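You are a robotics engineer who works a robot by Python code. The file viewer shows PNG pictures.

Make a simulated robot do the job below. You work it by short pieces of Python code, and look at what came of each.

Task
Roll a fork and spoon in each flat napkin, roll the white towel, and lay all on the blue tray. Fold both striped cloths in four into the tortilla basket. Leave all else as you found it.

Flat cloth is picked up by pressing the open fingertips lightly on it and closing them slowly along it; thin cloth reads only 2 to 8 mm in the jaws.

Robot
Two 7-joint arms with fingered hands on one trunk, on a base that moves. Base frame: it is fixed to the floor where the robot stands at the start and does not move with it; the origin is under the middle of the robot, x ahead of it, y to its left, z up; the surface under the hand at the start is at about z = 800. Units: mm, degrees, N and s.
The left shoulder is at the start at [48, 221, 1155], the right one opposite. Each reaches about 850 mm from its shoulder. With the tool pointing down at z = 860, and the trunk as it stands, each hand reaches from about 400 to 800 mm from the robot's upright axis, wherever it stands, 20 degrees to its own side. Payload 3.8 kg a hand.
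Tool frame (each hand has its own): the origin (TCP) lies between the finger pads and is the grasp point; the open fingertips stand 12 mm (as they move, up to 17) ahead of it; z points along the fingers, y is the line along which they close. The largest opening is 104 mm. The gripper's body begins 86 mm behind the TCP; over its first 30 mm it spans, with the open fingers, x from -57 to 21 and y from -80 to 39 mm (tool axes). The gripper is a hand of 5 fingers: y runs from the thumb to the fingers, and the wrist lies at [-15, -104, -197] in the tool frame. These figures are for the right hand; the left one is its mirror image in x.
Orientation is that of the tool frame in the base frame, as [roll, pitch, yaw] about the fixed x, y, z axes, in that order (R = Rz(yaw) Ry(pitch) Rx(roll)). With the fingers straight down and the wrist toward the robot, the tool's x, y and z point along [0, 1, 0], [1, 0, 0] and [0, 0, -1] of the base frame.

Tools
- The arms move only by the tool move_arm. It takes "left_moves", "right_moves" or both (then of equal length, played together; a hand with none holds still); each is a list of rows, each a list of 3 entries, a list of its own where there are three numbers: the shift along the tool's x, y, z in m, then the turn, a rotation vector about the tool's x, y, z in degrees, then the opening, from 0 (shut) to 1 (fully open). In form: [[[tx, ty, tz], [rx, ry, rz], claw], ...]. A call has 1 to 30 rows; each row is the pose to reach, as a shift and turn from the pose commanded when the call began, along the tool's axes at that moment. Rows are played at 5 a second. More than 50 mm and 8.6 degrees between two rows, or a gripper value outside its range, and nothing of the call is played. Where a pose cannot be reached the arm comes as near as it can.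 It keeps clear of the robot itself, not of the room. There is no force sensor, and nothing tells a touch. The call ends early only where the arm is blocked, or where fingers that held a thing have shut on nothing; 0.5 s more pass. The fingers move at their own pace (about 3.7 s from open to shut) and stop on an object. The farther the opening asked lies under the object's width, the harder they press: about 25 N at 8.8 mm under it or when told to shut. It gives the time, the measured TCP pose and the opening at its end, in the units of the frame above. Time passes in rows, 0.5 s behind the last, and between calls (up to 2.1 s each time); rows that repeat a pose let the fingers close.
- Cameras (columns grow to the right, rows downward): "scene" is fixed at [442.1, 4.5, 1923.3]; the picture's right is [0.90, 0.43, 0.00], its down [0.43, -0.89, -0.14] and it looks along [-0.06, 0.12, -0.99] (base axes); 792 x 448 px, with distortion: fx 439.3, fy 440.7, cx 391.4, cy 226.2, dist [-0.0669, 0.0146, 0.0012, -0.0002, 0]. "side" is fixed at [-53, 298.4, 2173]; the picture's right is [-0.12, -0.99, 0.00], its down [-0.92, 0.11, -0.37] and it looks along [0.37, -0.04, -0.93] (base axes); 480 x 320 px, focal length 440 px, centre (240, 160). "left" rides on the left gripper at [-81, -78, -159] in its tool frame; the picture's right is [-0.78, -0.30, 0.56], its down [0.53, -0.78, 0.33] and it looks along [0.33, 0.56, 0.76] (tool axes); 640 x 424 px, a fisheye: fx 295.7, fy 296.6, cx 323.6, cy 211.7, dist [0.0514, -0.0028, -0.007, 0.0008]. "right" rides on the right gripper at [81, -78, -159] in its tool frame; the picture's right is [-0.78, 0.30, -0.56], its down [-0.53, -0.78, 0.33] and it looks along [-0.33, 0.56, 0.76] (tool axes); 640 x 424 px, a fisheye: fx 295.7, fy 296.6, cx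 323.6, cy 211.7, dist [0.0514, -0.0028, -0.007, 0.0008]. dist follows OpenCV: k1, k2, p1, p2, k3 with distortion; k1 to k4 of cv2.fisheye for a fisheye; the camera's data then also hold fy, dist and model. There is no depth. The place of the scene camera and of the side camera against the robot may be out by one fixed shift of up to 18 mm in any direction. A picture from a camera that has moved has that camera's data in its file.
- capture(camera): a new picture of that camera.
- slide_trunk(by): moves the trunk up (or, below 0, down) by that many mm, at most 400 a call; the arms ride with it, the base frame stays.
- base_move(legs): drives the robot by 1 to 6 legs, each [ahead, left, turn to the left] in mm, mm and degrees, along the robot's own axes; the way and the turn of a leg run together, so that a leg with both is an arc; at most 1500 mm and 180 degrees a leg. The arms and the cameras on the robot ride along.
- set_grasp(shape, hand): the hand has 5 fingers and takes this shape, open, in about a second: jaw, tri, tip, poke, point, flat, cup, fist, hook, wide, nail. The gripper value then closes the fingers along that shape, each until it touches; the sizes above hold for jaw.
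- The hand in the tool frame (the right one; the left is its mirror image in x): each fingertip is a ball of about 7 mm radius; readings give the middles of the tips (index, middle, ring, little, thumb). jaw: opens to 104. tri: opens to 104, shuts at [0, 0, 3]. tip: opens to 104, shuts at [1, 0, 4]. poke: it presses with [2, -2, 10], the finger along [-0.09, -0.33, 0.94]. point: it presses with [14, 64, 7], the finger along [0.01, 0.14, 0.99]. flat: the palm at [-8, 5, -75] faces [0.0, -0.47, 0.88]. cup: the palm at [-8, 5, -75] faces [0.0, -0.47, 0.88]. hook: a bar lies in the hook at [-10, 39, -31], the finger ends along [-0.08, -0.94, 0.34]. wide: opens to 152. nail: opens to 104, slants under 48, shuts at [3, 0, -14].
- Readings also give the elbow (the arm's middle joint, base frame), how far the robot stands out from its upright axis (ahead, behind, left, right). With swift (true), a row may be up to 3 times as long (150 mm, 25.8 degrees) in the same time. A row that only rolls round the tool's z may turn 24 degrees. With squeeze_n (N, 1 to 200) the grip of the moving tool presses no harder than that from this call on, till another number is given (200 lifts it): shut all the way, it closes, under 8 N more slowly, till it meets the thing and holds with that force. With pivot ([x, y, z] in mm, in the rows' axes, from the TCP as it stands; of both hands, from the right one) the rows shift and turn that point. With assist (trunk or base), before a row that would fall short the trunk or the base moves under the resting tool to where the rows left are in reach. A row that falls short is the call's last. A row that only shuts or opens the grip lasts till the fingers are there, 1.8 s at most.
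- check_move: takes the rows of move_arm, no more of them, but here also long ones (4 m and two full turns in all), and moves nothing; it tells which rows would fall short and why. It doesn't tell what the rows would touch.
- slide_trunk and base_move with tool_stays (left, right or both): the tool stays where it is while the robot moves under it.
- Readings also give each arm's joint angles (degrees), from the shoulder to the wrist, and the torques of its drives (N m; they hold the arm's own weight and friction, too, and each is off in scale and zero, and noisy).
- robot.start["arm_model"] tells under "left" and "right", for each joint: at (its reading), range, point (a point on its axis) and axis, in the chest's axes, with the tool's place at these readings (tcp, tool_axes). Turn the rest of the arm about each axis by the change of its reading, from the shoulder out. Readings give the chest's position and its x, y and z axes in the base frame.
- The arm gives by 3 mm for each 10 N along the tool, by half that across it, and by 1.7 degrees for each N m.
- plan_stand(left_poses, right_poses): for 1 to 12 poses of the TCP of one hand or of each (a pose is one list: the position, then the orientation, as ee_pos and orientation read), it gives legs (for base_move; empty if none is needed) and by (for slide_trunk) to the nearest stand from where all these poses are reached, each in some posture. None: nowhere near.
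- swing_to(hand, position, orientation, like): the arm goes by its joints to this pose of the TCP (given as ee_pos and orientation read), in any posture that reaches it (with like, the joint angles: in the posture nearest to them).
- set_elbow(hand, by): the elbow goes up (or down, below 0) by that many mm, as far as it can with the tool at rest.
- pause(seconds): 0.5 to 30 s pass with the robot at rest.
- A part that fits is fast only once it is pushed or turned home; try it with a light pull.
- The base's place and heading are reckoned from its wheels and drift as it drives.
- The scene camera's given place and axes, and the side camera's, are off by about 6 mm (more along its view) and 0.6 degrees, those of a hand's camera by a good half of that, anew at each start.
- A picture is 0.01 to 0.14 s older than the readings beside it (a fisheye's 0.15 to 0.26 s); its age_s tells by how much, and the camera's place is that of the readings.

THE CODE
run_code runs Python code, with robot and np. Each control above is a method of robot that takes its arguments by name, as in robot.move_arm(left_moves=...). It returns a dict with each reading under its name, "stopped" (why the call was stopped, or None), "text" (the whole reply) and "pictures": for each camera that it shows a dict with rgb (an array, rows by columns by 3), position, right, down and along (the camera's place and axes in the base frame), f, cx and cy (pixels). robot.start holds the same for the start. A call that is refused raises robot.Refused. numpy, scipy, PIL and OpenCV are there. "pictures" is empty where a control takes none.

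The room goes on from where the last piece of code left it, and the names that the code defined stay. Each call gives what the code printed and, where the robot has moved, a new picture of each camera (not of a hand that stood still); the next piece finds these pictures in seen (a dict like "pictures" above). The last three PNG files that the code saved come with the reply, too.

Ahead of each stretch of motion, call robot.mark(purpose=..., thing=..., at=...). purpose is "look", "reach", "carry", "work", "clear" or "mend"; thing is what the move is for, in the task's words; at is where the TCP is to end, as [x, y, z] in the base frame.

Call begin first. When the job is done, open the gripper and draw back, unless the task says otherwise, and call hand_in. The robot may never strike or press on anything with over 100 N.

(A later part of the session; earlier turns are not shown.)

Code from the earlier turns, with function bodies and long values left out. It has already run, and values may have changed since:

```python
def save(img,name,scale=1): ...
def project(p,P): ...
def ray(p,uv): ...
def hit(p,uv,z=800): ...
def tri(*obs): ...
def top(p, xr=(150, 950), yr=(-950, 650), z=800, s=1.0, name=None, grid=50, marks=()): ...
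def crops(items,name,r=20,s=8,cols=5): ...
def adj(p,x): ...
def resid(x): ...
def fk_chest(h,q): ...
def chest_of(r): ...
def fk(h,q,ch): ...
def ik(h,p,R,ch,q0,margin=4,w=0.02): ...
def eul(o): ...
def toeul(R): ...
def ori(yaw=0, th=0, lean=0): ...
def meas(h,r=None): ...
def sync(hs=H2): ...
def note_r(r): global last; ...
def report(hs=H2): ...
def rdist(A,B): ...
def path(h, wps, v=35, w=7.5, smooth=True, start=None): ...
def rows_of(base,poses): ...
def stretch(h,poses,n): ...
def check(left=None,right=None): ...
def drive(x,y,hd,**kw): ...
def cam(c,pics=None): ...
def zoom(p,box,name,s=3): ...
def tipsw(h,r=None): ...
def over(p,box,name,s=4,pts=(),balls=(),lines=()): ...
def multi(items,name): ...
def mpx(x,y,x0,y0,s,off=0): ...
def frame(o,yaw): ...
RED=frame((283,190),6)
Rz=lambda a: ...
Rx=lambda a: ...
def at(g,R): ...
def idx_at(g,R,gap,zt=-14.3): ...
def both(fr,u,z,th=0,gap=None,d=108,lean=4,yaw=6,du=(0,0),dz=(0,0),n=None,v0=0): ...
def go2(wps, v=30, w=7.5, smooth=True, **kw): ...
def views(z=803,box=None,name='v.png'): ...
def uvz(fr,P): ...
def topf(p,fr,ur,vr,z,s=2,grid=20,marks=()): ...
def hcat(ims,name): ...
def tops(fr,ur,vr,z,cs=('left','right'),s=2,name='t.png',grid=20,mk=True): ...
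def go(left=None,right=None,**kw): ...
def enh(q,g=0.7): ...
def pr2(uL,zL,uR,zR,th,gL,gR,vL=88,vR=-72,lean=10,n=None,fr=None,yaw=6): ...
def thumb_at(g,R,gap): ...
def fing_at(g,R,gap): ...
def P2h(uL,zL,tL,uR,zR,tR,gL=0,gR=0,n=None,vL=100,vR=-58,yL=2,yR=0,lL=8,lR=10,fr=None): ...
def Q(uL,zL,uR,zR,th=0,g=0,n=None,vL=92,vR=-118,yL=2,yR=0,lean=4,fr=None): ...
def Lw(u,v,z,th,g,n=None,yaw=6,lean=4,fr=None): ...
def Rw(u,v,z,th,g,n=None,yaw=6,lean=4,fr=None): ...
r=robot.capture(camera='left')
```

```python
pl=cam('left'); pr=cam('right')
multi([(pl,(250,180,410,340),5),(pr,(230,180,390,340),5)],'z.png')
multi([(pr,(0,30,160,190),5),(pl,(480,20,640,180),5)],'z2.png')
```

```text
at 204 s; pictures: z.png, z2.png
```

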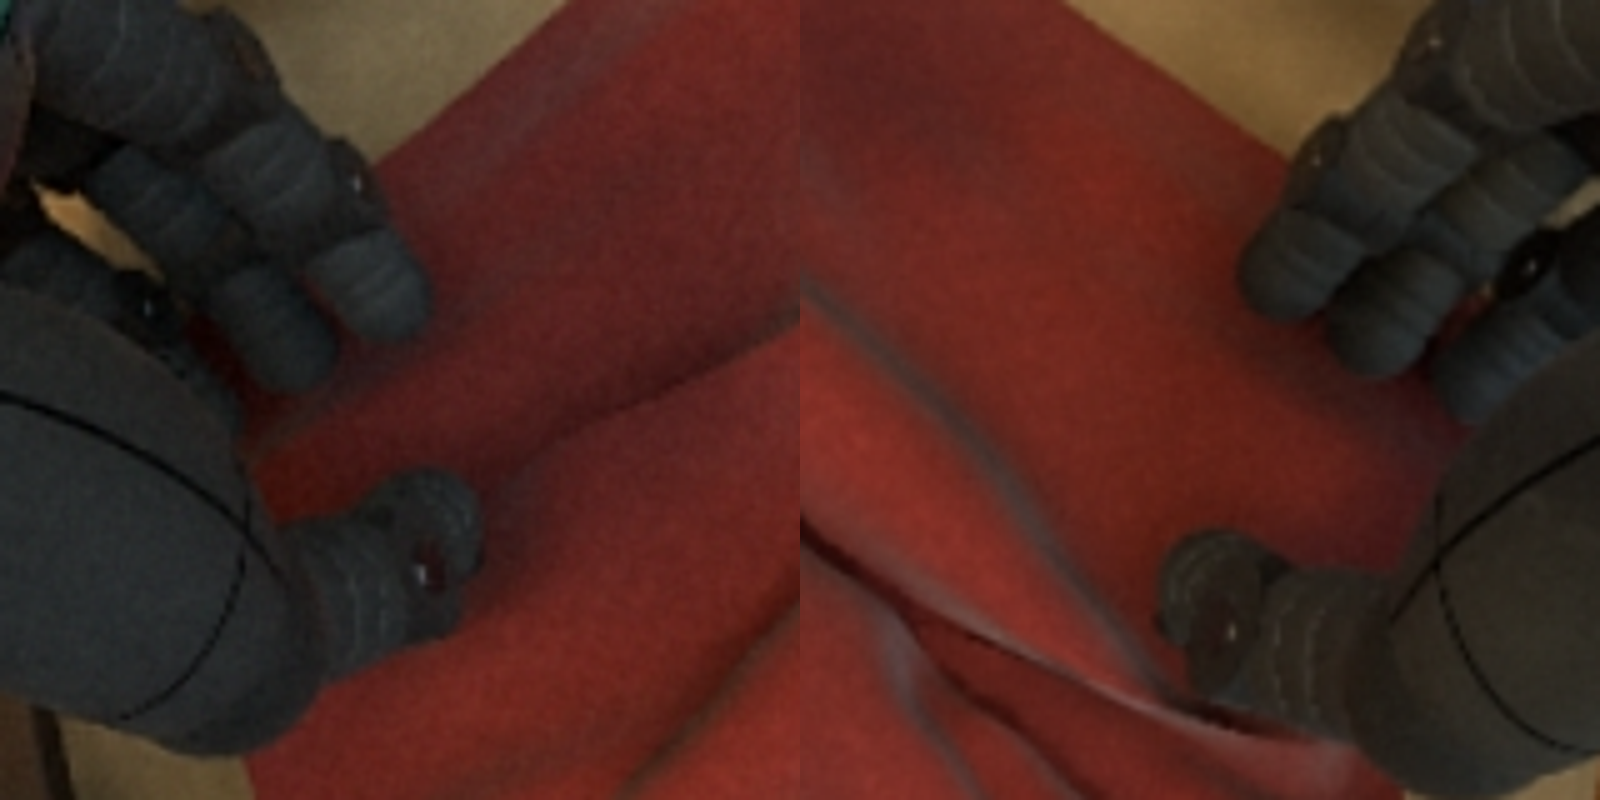

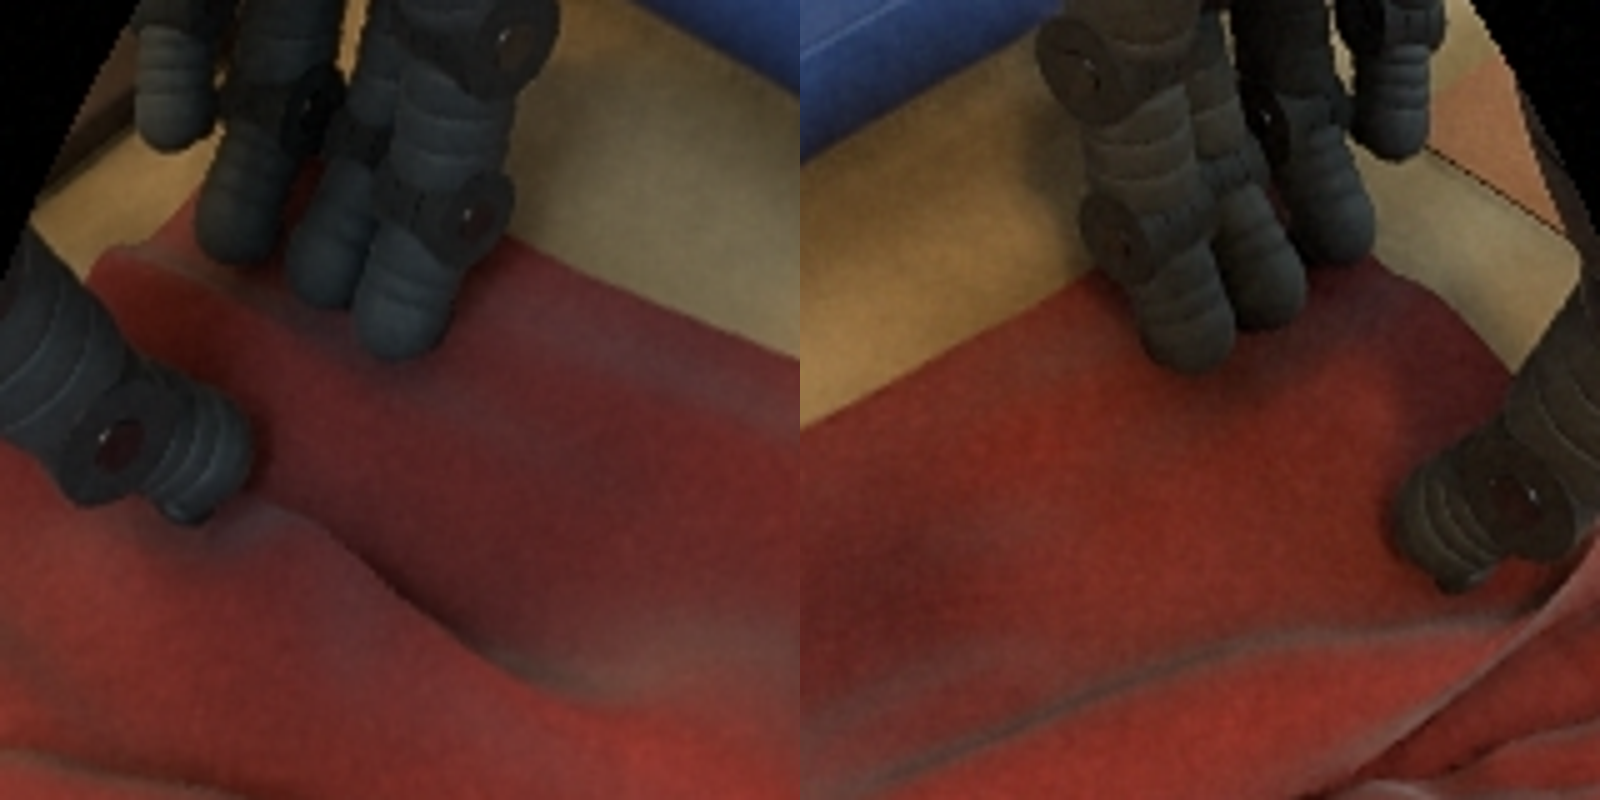

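```python
robot.mark(purpose='mend',thing='red napkin',at=list(RED(252,0,810)))
try:
    go2([[Lw(254,102,818,1.5,32,1),Rw(259,-110,820,1.5,32,1)],[Lw(249,102,818,1.5,58,5),Rw(255,-110,820,1.5,58,5)],[Lw(249,102,809.3,1.5,58,2),Rw(255,-110,811.5,1.5,58,2)]],quiet=True)
    print(uvz(RED,tipsw('left')).round(1),uvz(RED,tipsw('right')).round(1))
    go2([[Lw(249,102,808.8,2.5,30,7),Rw(255,-110,811,2.5,30,7)],[Lw(249,102,808.3,4,0,8),Rw(255,-110,810.5,4,0,8)],[Lw(249,102,808.3,4,0,2),Rw(255,-110,810.5,4,0,2)]],squeeze_n=4)
    print(uvz(RED,tipsw('left')).round(1),uvz(RED,tipsw('right')).round(1))
except Exception as e: print('EXC',e)
pl=cam('left'); pr=cam('right')
multi([(pl,(250,180,410,340),5),(pr,(230,180,390,340),5)],'z.png')
multi([(pr,(0,30,160,190),5),(pl,(480,20,640,180),5)],'z2.png')
```

```text
[[285.5  95.8 807.4]
 [284.8 112.7 806.3]
 [285.1 130.1 810.1]
 [288.  144.8 821.3]
 [214.1 101.4 806.1]] [[ 291.5 -102.9  809.9]
 [ 291.5 -119.5  808.6]
 [ 291.6 -136.9  812.2]
 [ 294.  -153.2  822.6]
 [ 219.  -109.1  808.9]]
left t 211.2 pos [519.7 317.4 809.3] err [-0.3 -0.1  1. ] rot err [-0.1 -0.1 -0.1] gap 15.6 
   q [41.7, 44.3, -72.3, 107.3, 11.9, -60.9, 74.2] elb [193.1, 581.0, 1065.2] 
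   tq [10.87, 3.08, 5.65, 3.03, -0.63, 0.08, -0.03] 
   tips [[-5.8, 12.0, 4.1], [10.6, 15.0, 2.2], [26.4, 11.9, 0.8], [41.2, 13.4, -12.3], [-1.3, -10.9, 2.2]]
right t 211.2 pos [547.8 107.5 811.9] err [-0.3  0.2  1.4] rot err [0.  0.  0.1] gap 14.1 
   q [22.6, 34.3, -48.1, 106.5, 6.6, -64.4, 56.4] elb [230.1, -192.1, 1006.0] 
   tq [6.09, 3.04, 5.53, 2.33, -0.64, -0.01, -0.02] 
   tips [[6.3, 12.0, 3.9], [-10.7, 14.6, 3.5], [-27.8, 10.1, -0.2], [-41.8, 12.3, -12.8], [1.7, -11.7, 2.5]]
[[260.9  95.9 806.5]
 [263.9 112.3 807.4]
 [260.8 128.2 807.5]
 [261.5 143.9 819.5]
 [238.  100.5 806.4]] [[ 266.9 -103.1  809.3]
 [ 269.6 -120.1  808.7]
 [ 265.  -137.5  810.9]
 [ 266.4 -152.3  822.6]
 [ 243.2 -107.9  808.7]]
at 211 s; pictures: scene, right, left, side, z.png, z2.png
```

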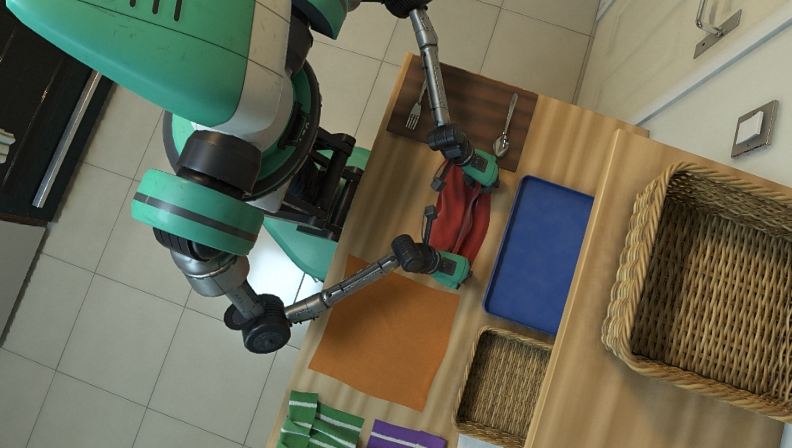

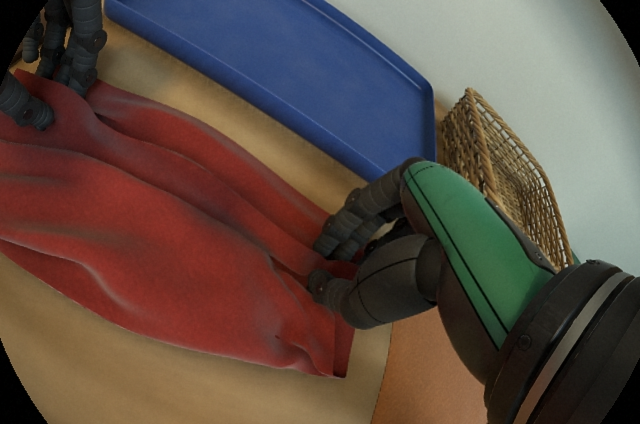

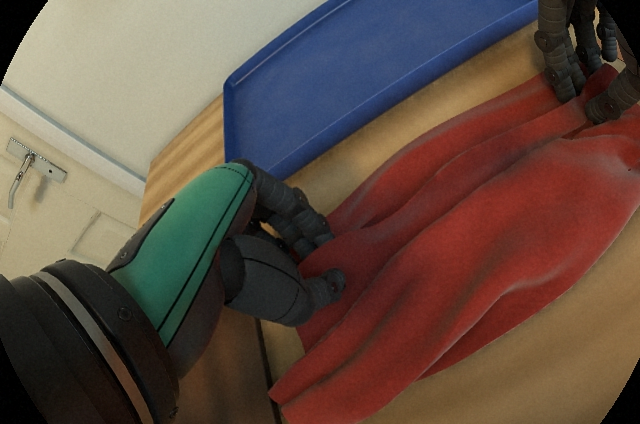

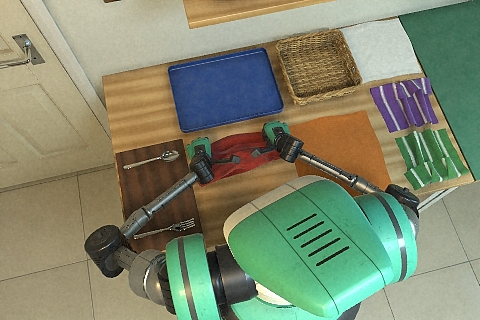

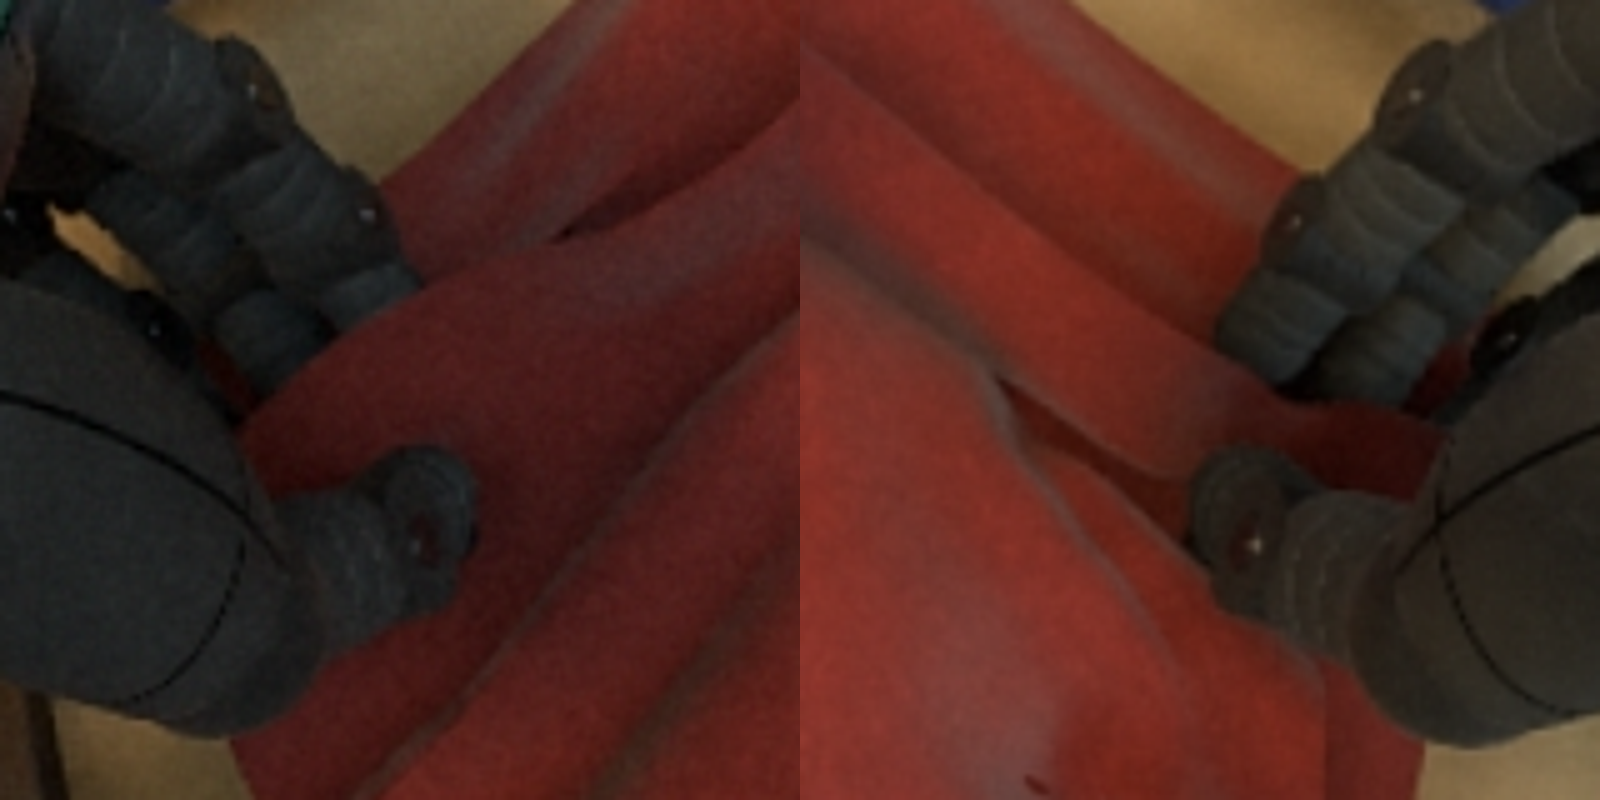

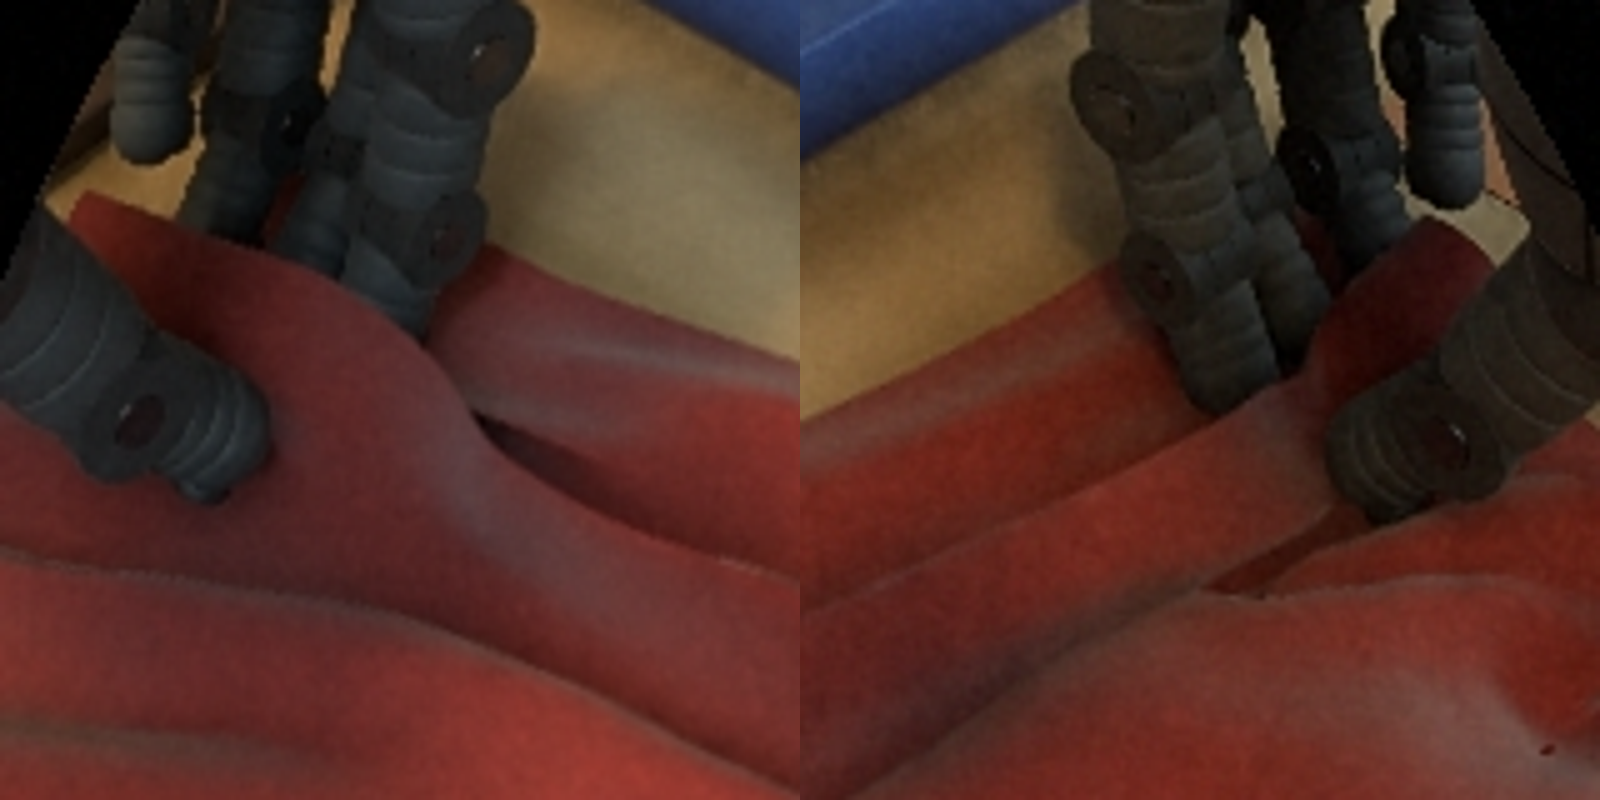

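```python
robot.mark(purpose='mend',thing='red napkin',at=list(RED(255,0,860)))
try:
    go2([[Lw(249,102,809.5,4,0,3),Rw(255,-110,811.7,4,0,3)],[Lw(249,102,812,4,0,2),Rw(255,-110,814,4,0,2)],[Lw(256,102,858,4,0,4),Rw(258,-110,860,4,0,4)]],squeeze_n=8)
except Exception as e: print('EXC',e)
views()
```

```text
left t 213.5 pos [527.4 317.6 857.9] err [ 0.5 -0.6 -0.1] rot err [-0.1 -0.1 -0. ] gap 4.6 
   q [46.1, 46.1, -70.7, 112.3, 17.8, -65.8, 72.0] elb [201.0, 589.0, 1083.0] 
   tq [12.4, 2.18, 6.95, 3.17, -0.68, 0.16, -0.05] 
   tips [[-6.1, 9.6, 4.2], [11.6, 7.8, 3.2], [26.6, 5.4, -0.7], [41.9, 7.6, -11.9], [0.1, -3.7, 0.8]]
right t 213.5 pos [551.4 107.7 860.3] err [0.3 0.1 0.3] rot err [-0.1 -0.1  0. ] gap 2.7 
   q [25.2, 35.2, -45.7, 112.1, 10.5, -71.2, 54.2] elb [240.9, -195.1, 1013.9] 
   tq [7.03, 2.83, 7.04, 3.4, -0.69, 0.18, 0.02] 
   tips [[5.7, 8.8, 3.7], [-10.9, 6.6, 3.4], [-28.4, 4.4, 0.0], [-43.5, 5.8, -12.4], [0.3, -4.5, 1.2]]
at 214 s; pictures: scene, right, left, side, v.png
```

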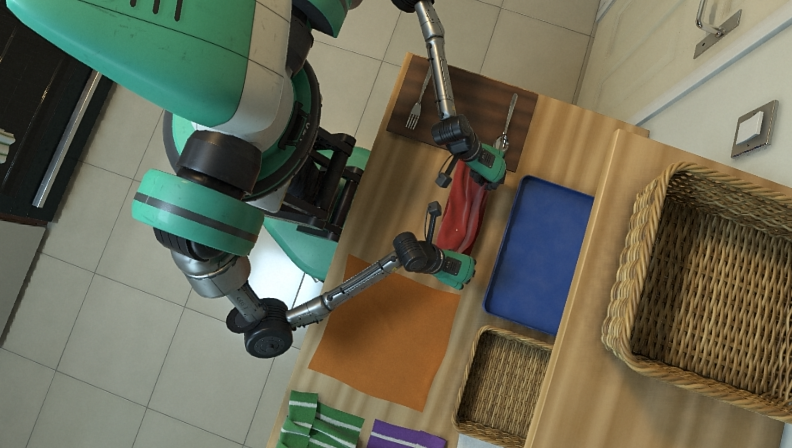

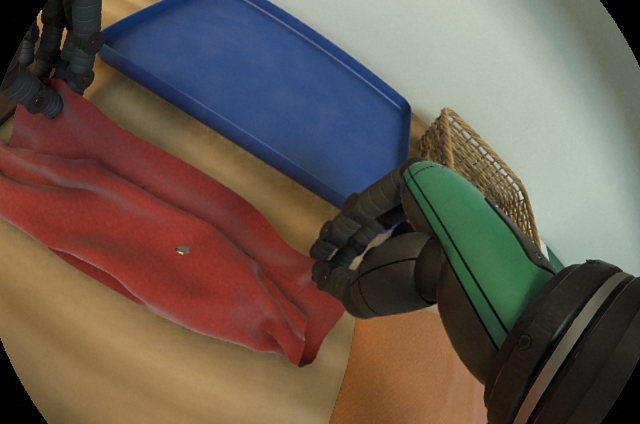

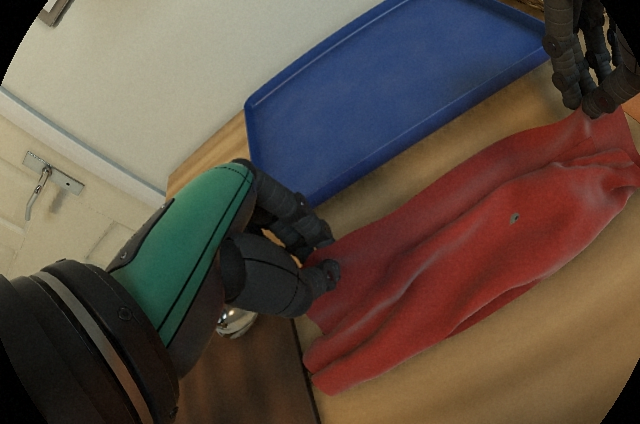

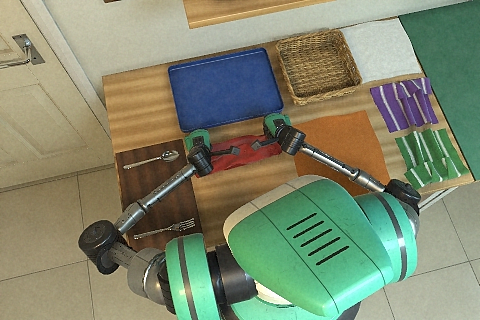

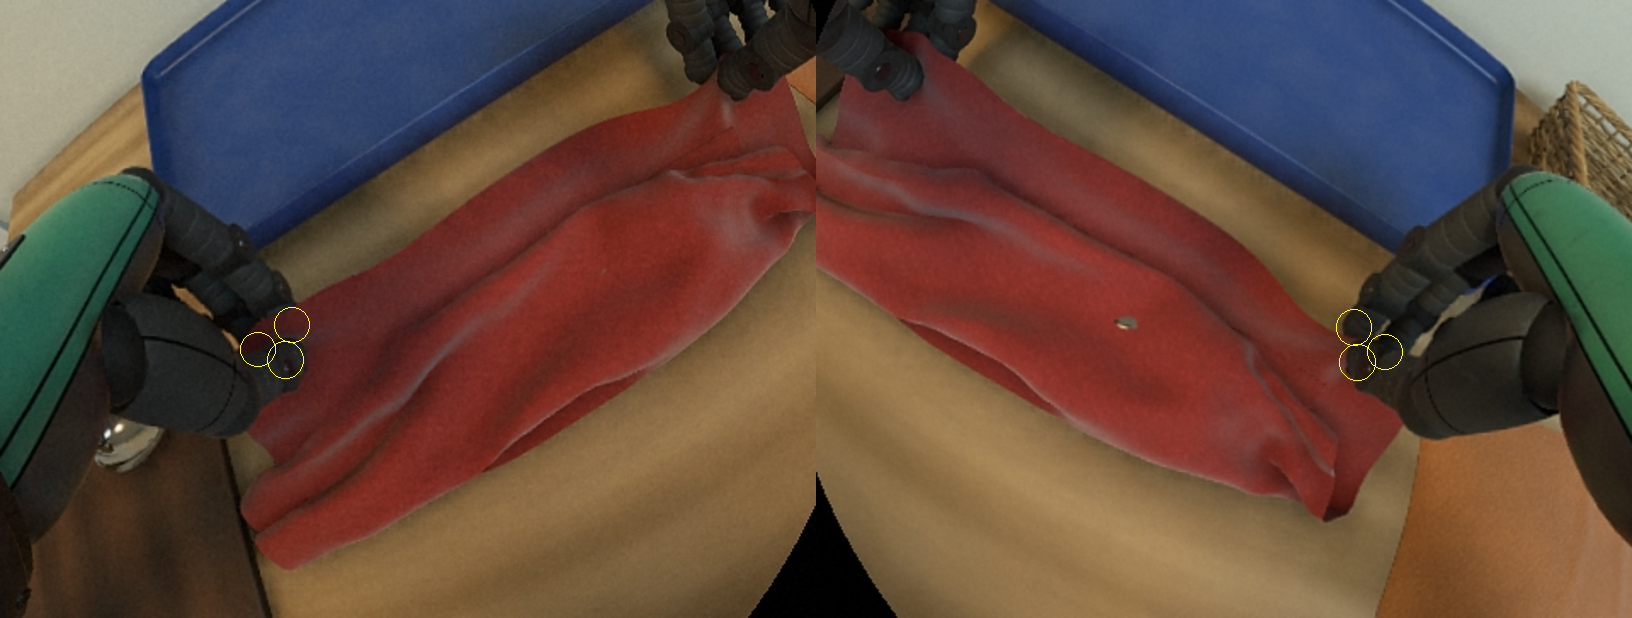

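```python
robot.mark(purpose='mend',thing='red napkin',at=list(RED(225,0,915)))
try:
    go2([[Lw(225,106,915,4,0,6),Rw(225,-114,915,4,0,6)]])
except Exception as e: print('EXC',e)
views()
```

```text
left t 215.3 pos [495.4 319.  915.2] err [-0.3  0.1  0.2] rot err [-0.1 -0.2 -0. ] gap 4.2 
   q [47.3, 51.4, -67.1, 124.6, 22.2, -73.9, 72.1] elb [190.0, 608.1, 1101.1] 
   tq [10.97, 3.43, 6.85, 3.01, -0.72, 0.16, -0.08] 
   tips [[-5.0, 9.4, 4.1], [11.6, 7.8, 3.2], [27.2, 3.6, -0.1], [41.4, 5.4, -12.1], [0.1, -3.7, 0.8]]
right t 215.3 pos [518.3 100.2 915.6] err [-0.4  0.1  0.6] rot err [-0.1 -0.1  0.1] gap 2.7 
   q [24.3, 38.8, -42.5, 124.6, 13.6, -80.7, 54.8] elb [237.1, -213.1, 1022.8] 
   tq [6.47, 3.64, 6.87, 2.63, -0.71, 0.0, -0.04] 
   tips [[5.7, 8.8, 3.7], [-10.9, 6.6, 3.4], [-28.2, 3.6, 0.3], [-43.2, 5.0, -11.3], [0.3, -4.5, 1.2]]
at 215 s; pictures: scene, right, left, side, v.png
```

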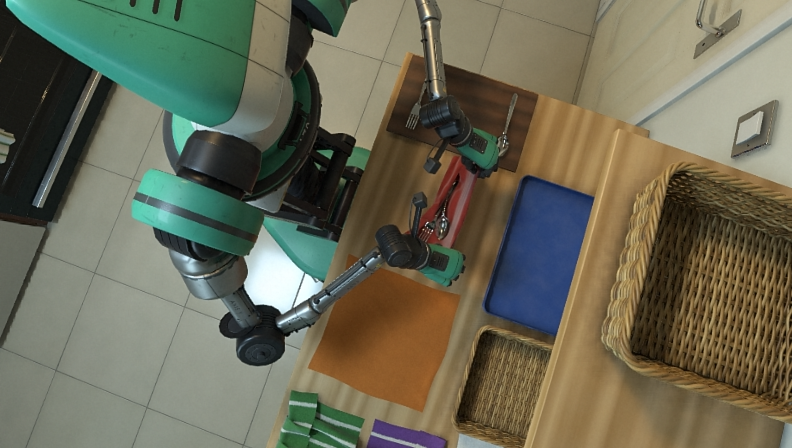

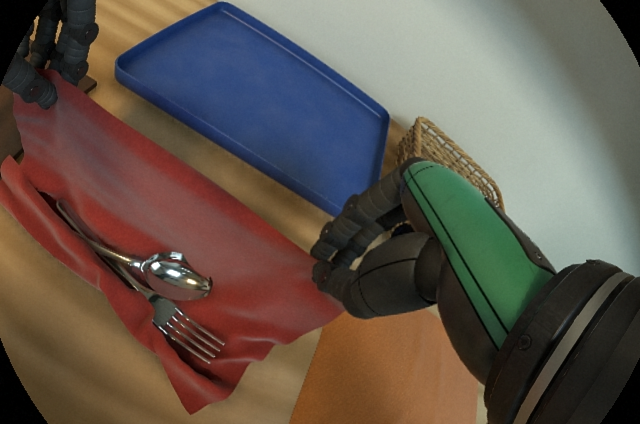

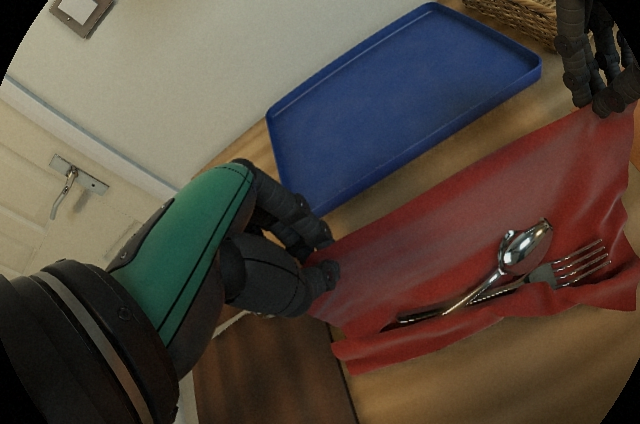

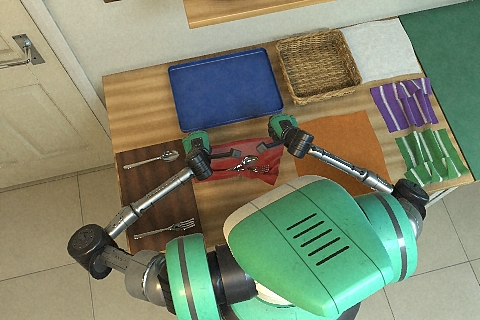

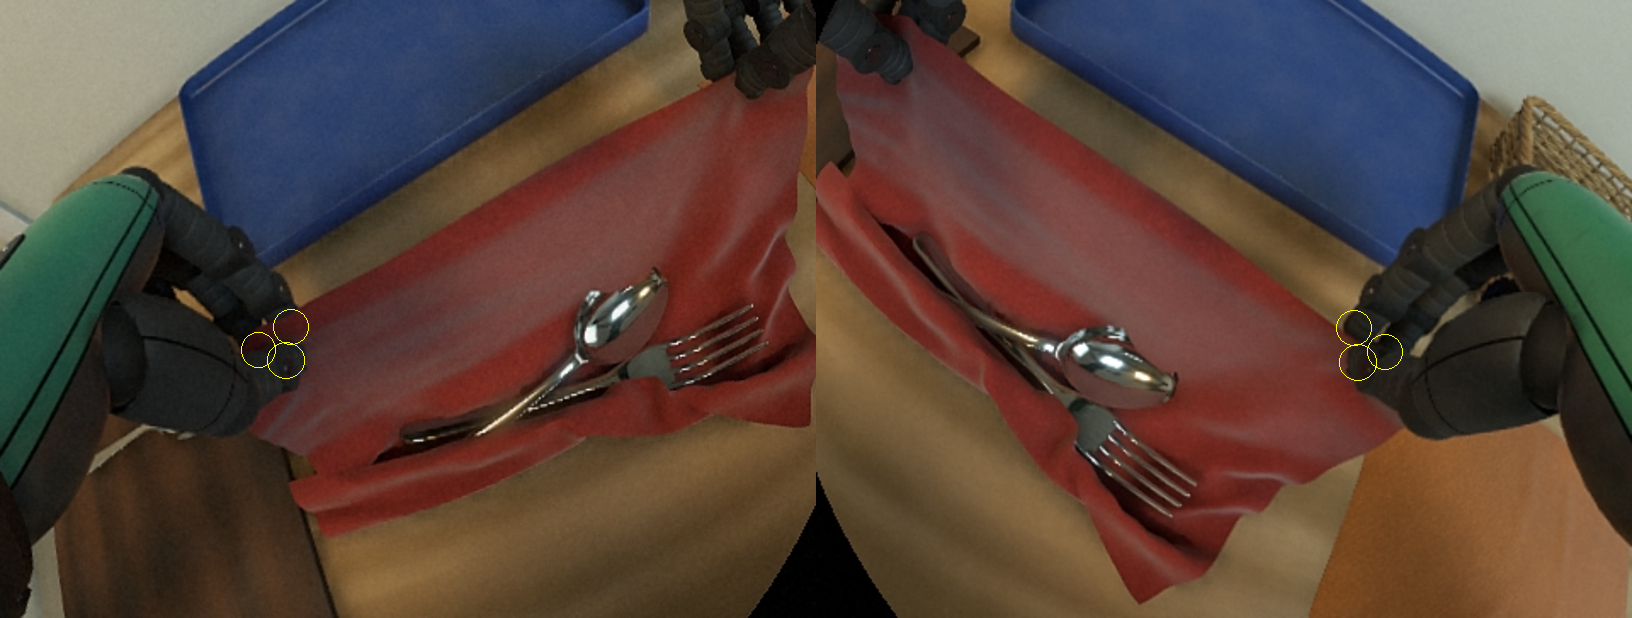

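```python
tops(RED,(100,300),(-190,200),810,cs=('left','right'),s=2.2,name='t2.png',grid=20,mk=False)
pl=cam('left'); pr=cam('right'); ps=cam('scene')
multi([(pl,(320,170,640,390),3),(pr,(0,140,260,424),2.6)],'z.png')
multi([(ps,(390,130,520,280),6)],'z2.png')
```

```text
at 216 s; pictures: t2.png, z.png, z2.png
```

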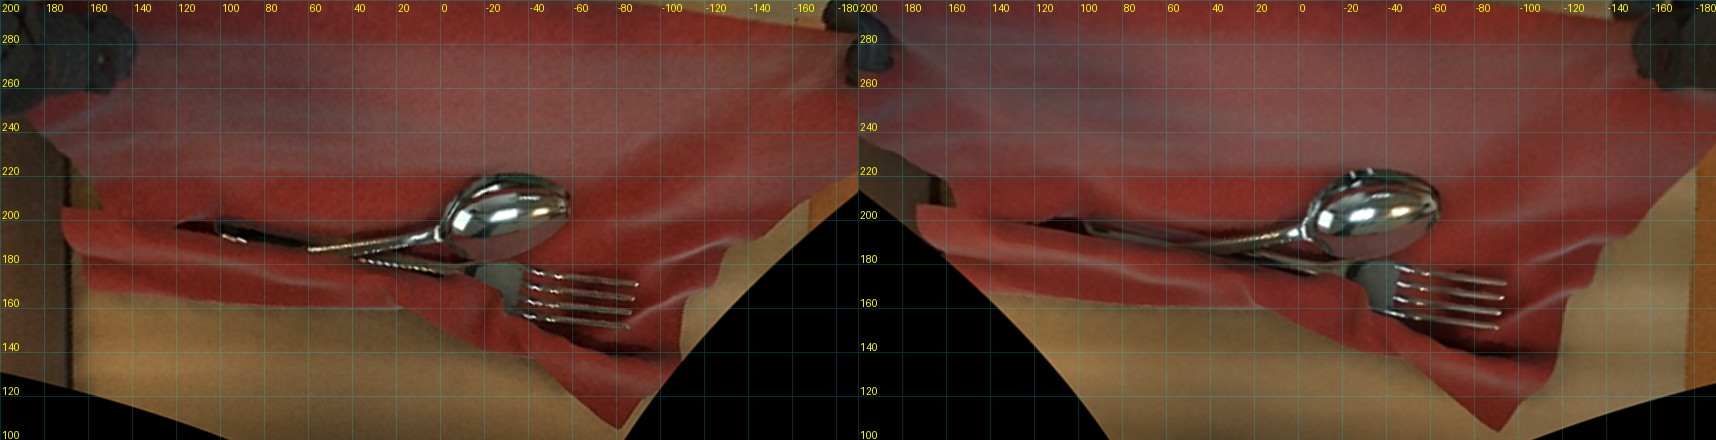

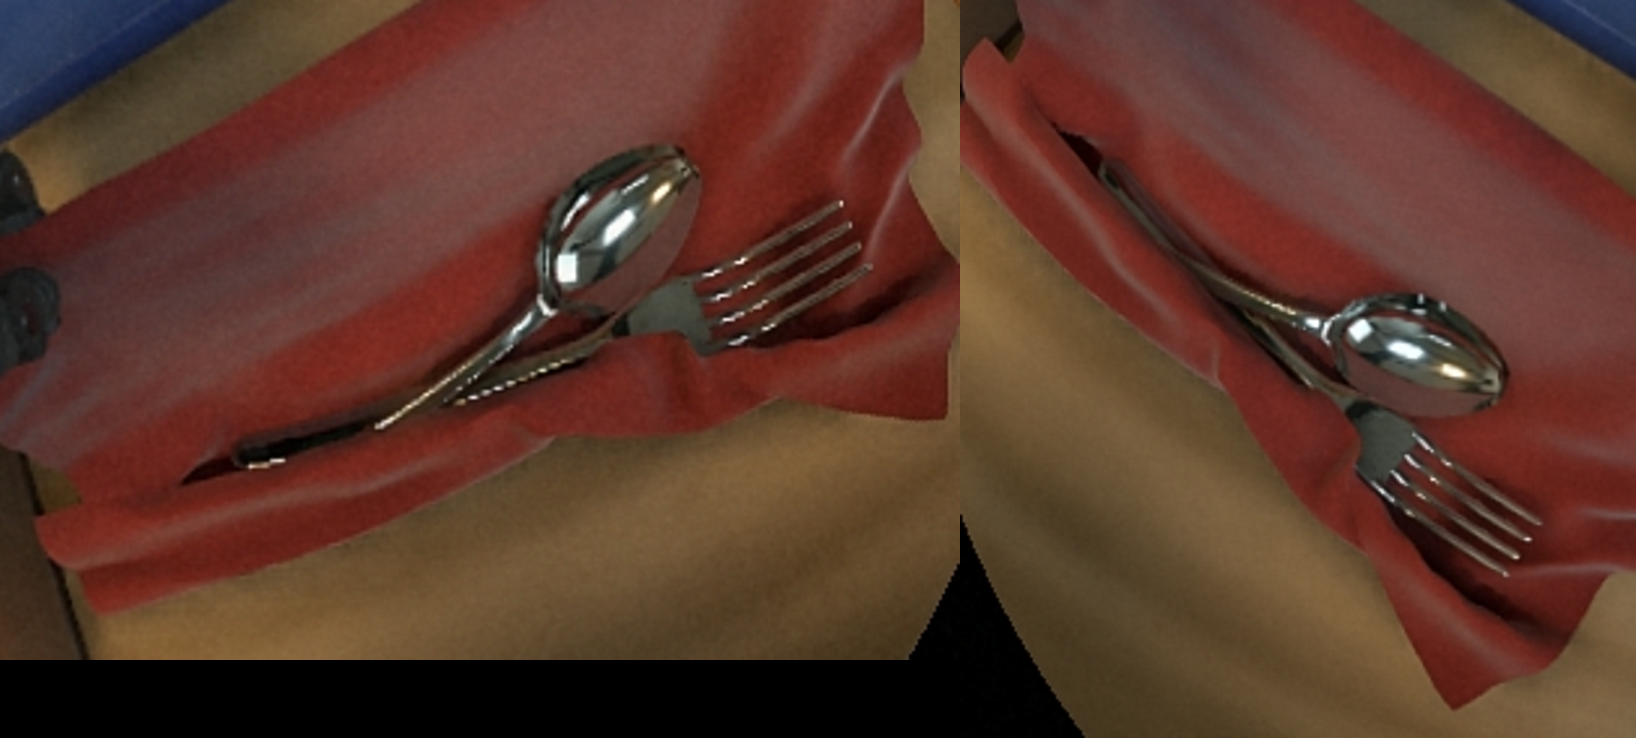

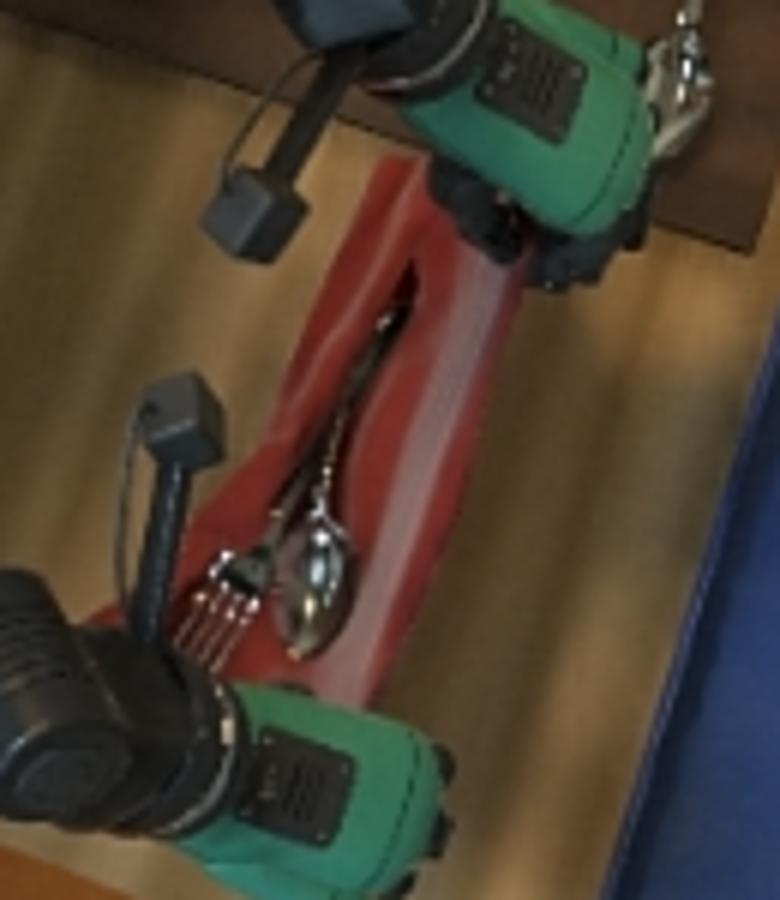

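```python
robot.mark(purpose='mend',thing='red napkin',at=list(RED(205,0,936)))
try:
    go2([[Lw(208,106,928,4,0,5),Rw(200,-114,938,4,0,5)]])
except Exception as e: print('EXC',e)
tops(RED,(80,280),(-190,200),810,cs=('left','right'),s=2.2,name='t2.png',grid=20,mk=False)
pl=cam('left'); pr=cam('right'); ps=cam('scene')
multi([(pl,(320,170,640,390),3),(pr,(0,140,260,424),2.6)],'z.png')
```

```text
left t 217.7 pos [478.7 316.9 928.4] err [-0.1 -0.3  0.4] rot err [-0.1 -0.2 -0.1] gap 4.2 
   q [47.0, 53.1, -66.4, 128.9, 22.6, -76.4, 73.1] elb [184.9, 613.9, 1105.9] 
   tq [10.41, 3.64, 6.69, 2.76, -0.72, 0.08, -0.01] 
   tips [[-5.0, 9.4, 4.1], [11.6, 7.8, 3.2], [27.2, 3.6, -0.1], [41.4, 5.4, -12.1], [0.1, -3.7, 0.8]]
right t 217.7 pos [493.8  97.3 938.4] err [-0.  -0.2  0.4] rot err [-0.2 -0.1  0.1] gap 2.7 
   q [23.9, 41.1, -42.1, 131.2, 14.6, -85.3, 56.7] elb [234.0, -222.0, 1029.0] 
   tq [6.16, 3.85, 6.75, 2.47, -0.72, 0.01, -0.05] 
   tips [[5.7, 8.8, 3.7], [-10.9, 6.6, 3.4], [-28.2, 3.6, 0.3], [-43.2, 5.0, -11.3], [0.3, -4.5, 1.2]]
at 218 s; pictures: scene, right, left, side, t2.png, z.png
```

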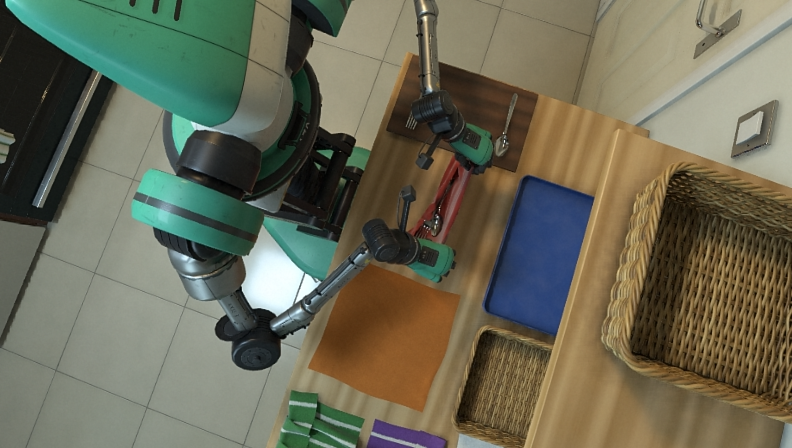

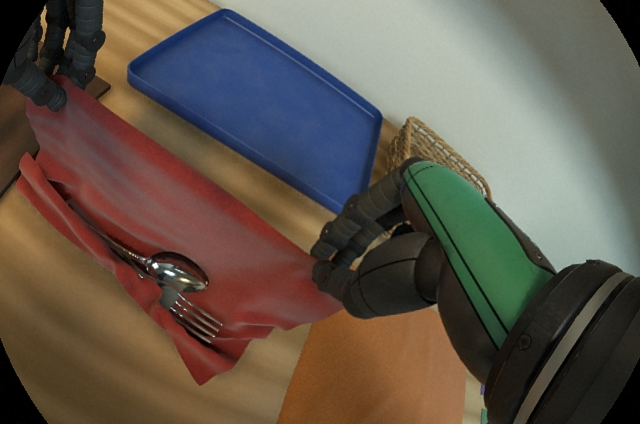

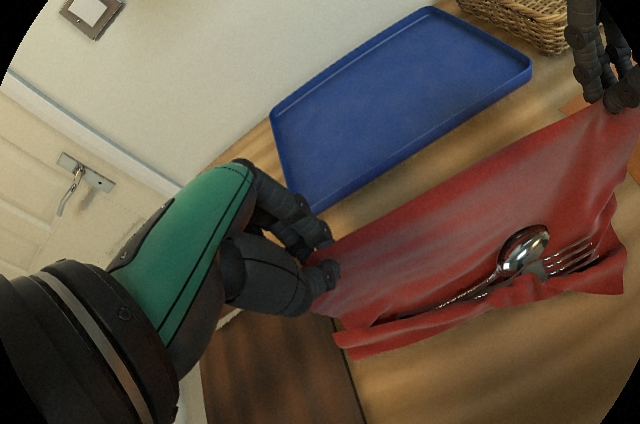

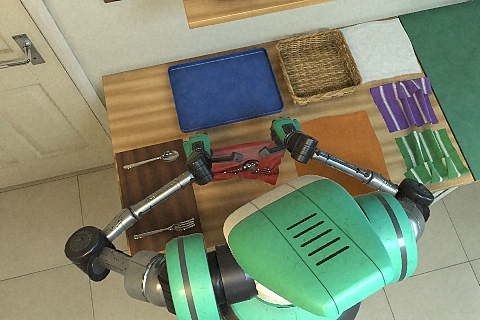

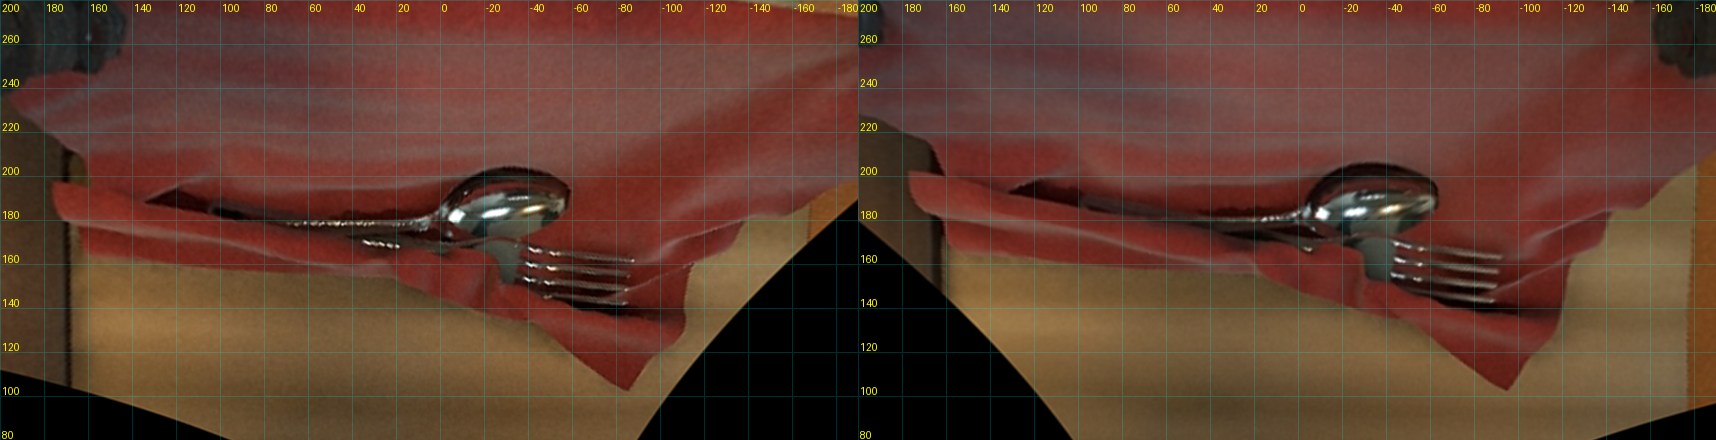

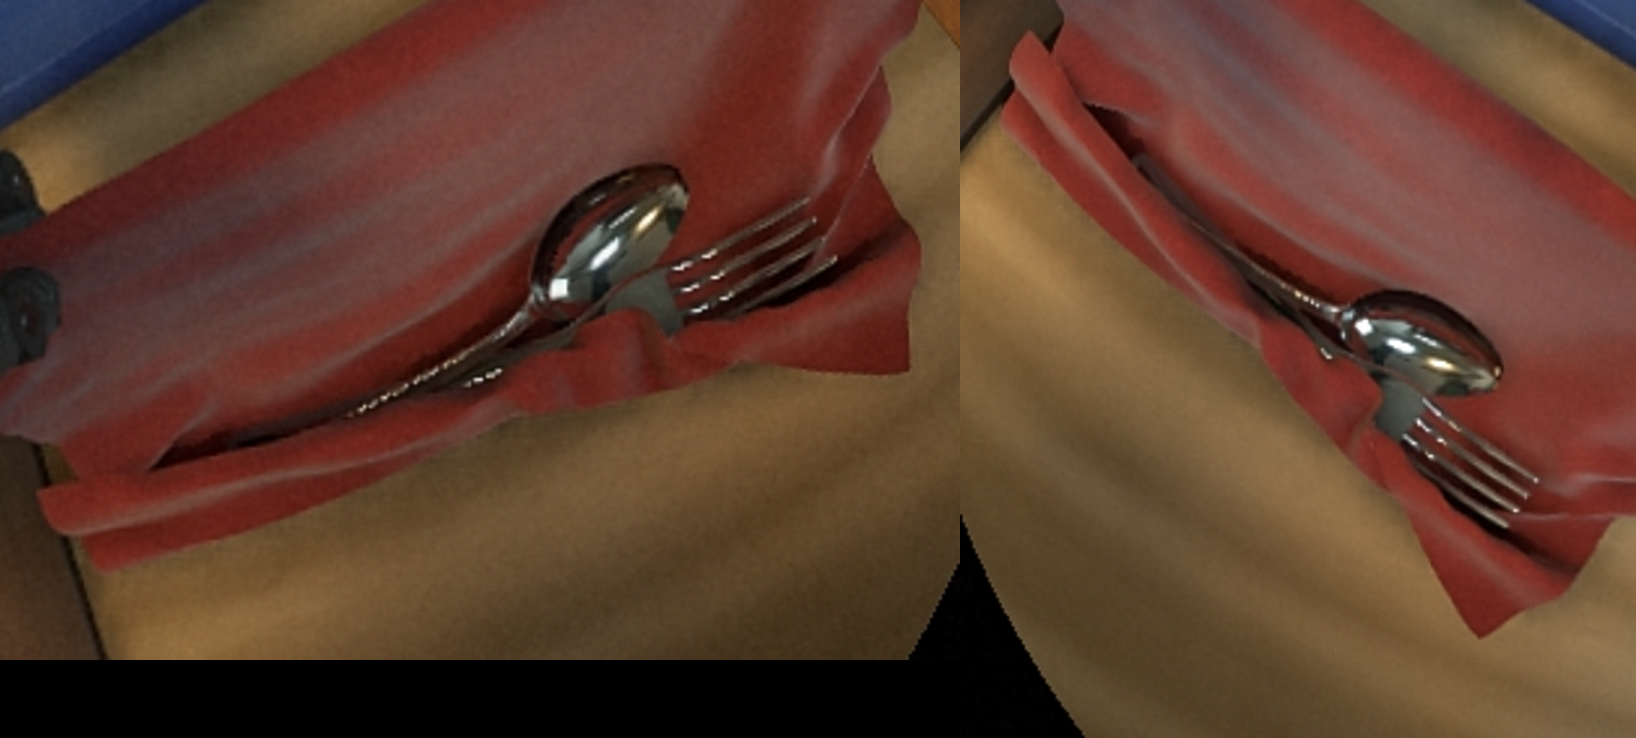

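```python
robot.mark(purpose='mend',thing='red napkin',at=list(RED(293,0,820)))
try:
    go2([[Lw(262,106,880,4,0,3),Rw(258,-114,884,4,0,3)],[Lw(294,106,820,4,0,4),Rw(292,-114,822,4,0,4)]],quiet=True)
    go2([[Lw(290,106,822,4,26,4),Rw(288,-114,824,4,26,4)],[Lw(280,106,860,4,34,2),Rw(278,-114,862,4,34,2)],[Lw(175,118,880,2,44,4),Rw(160,-100,880,2,44,4)]],squeeze_n=20)
except Exception as e: print('EXC',e)
tops(RED,(60,360),(-190,200),808,cs=('left','right'),s=2.2,name='t2.png',grid=20,mk=False)
views()
```

```text
left t 223.5 pos [444.8 325.3 879.9] err [ 0.1 -0.3 -0.1] rot err [ 0.  -0.1  0. ] gap 42.9 
   q [41.9, 56.7, -70.8, 130.0, 17.0, -72.1, 77.1] elb [161.0, 623.0, 1101.9] 
   tq [10.09, 3.28, 5.91, 3.34, -0.64, 0.17, -0.08] 
   tips [[-5.7, 29.0, 4.5], [10.7, 28.6, 4.0], [27.7, 27.9, 0.0], [41.9, 30.7, -12.1], [1.0, -29.1, 3.0]]
right t 223.5 pos [453.2 107.3 880.5] err [0.6 0.  0.5] rot err [ 0.  -0.1 -0.1] gap 42.9 
   q [15.6, 40.7, -46.6, 131.1, 5.8, -81.3, 60.6] elb [201.1, -222.9, 1014.0] 
   tq [4.33, 2.35, 5.03, 2.98, -0.72, 0.11, 0.03] 
   tips [[5.7, 28.6, 3.9], [-11.6, 29.1, 3.8], [-27.7, 29.2, 0.3], [-43.5, 31.6, -12.8], [0.7, -29.8, 2.6]]
at 223 s; pictures: scene, right, left, side, t2.png, v.png
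```

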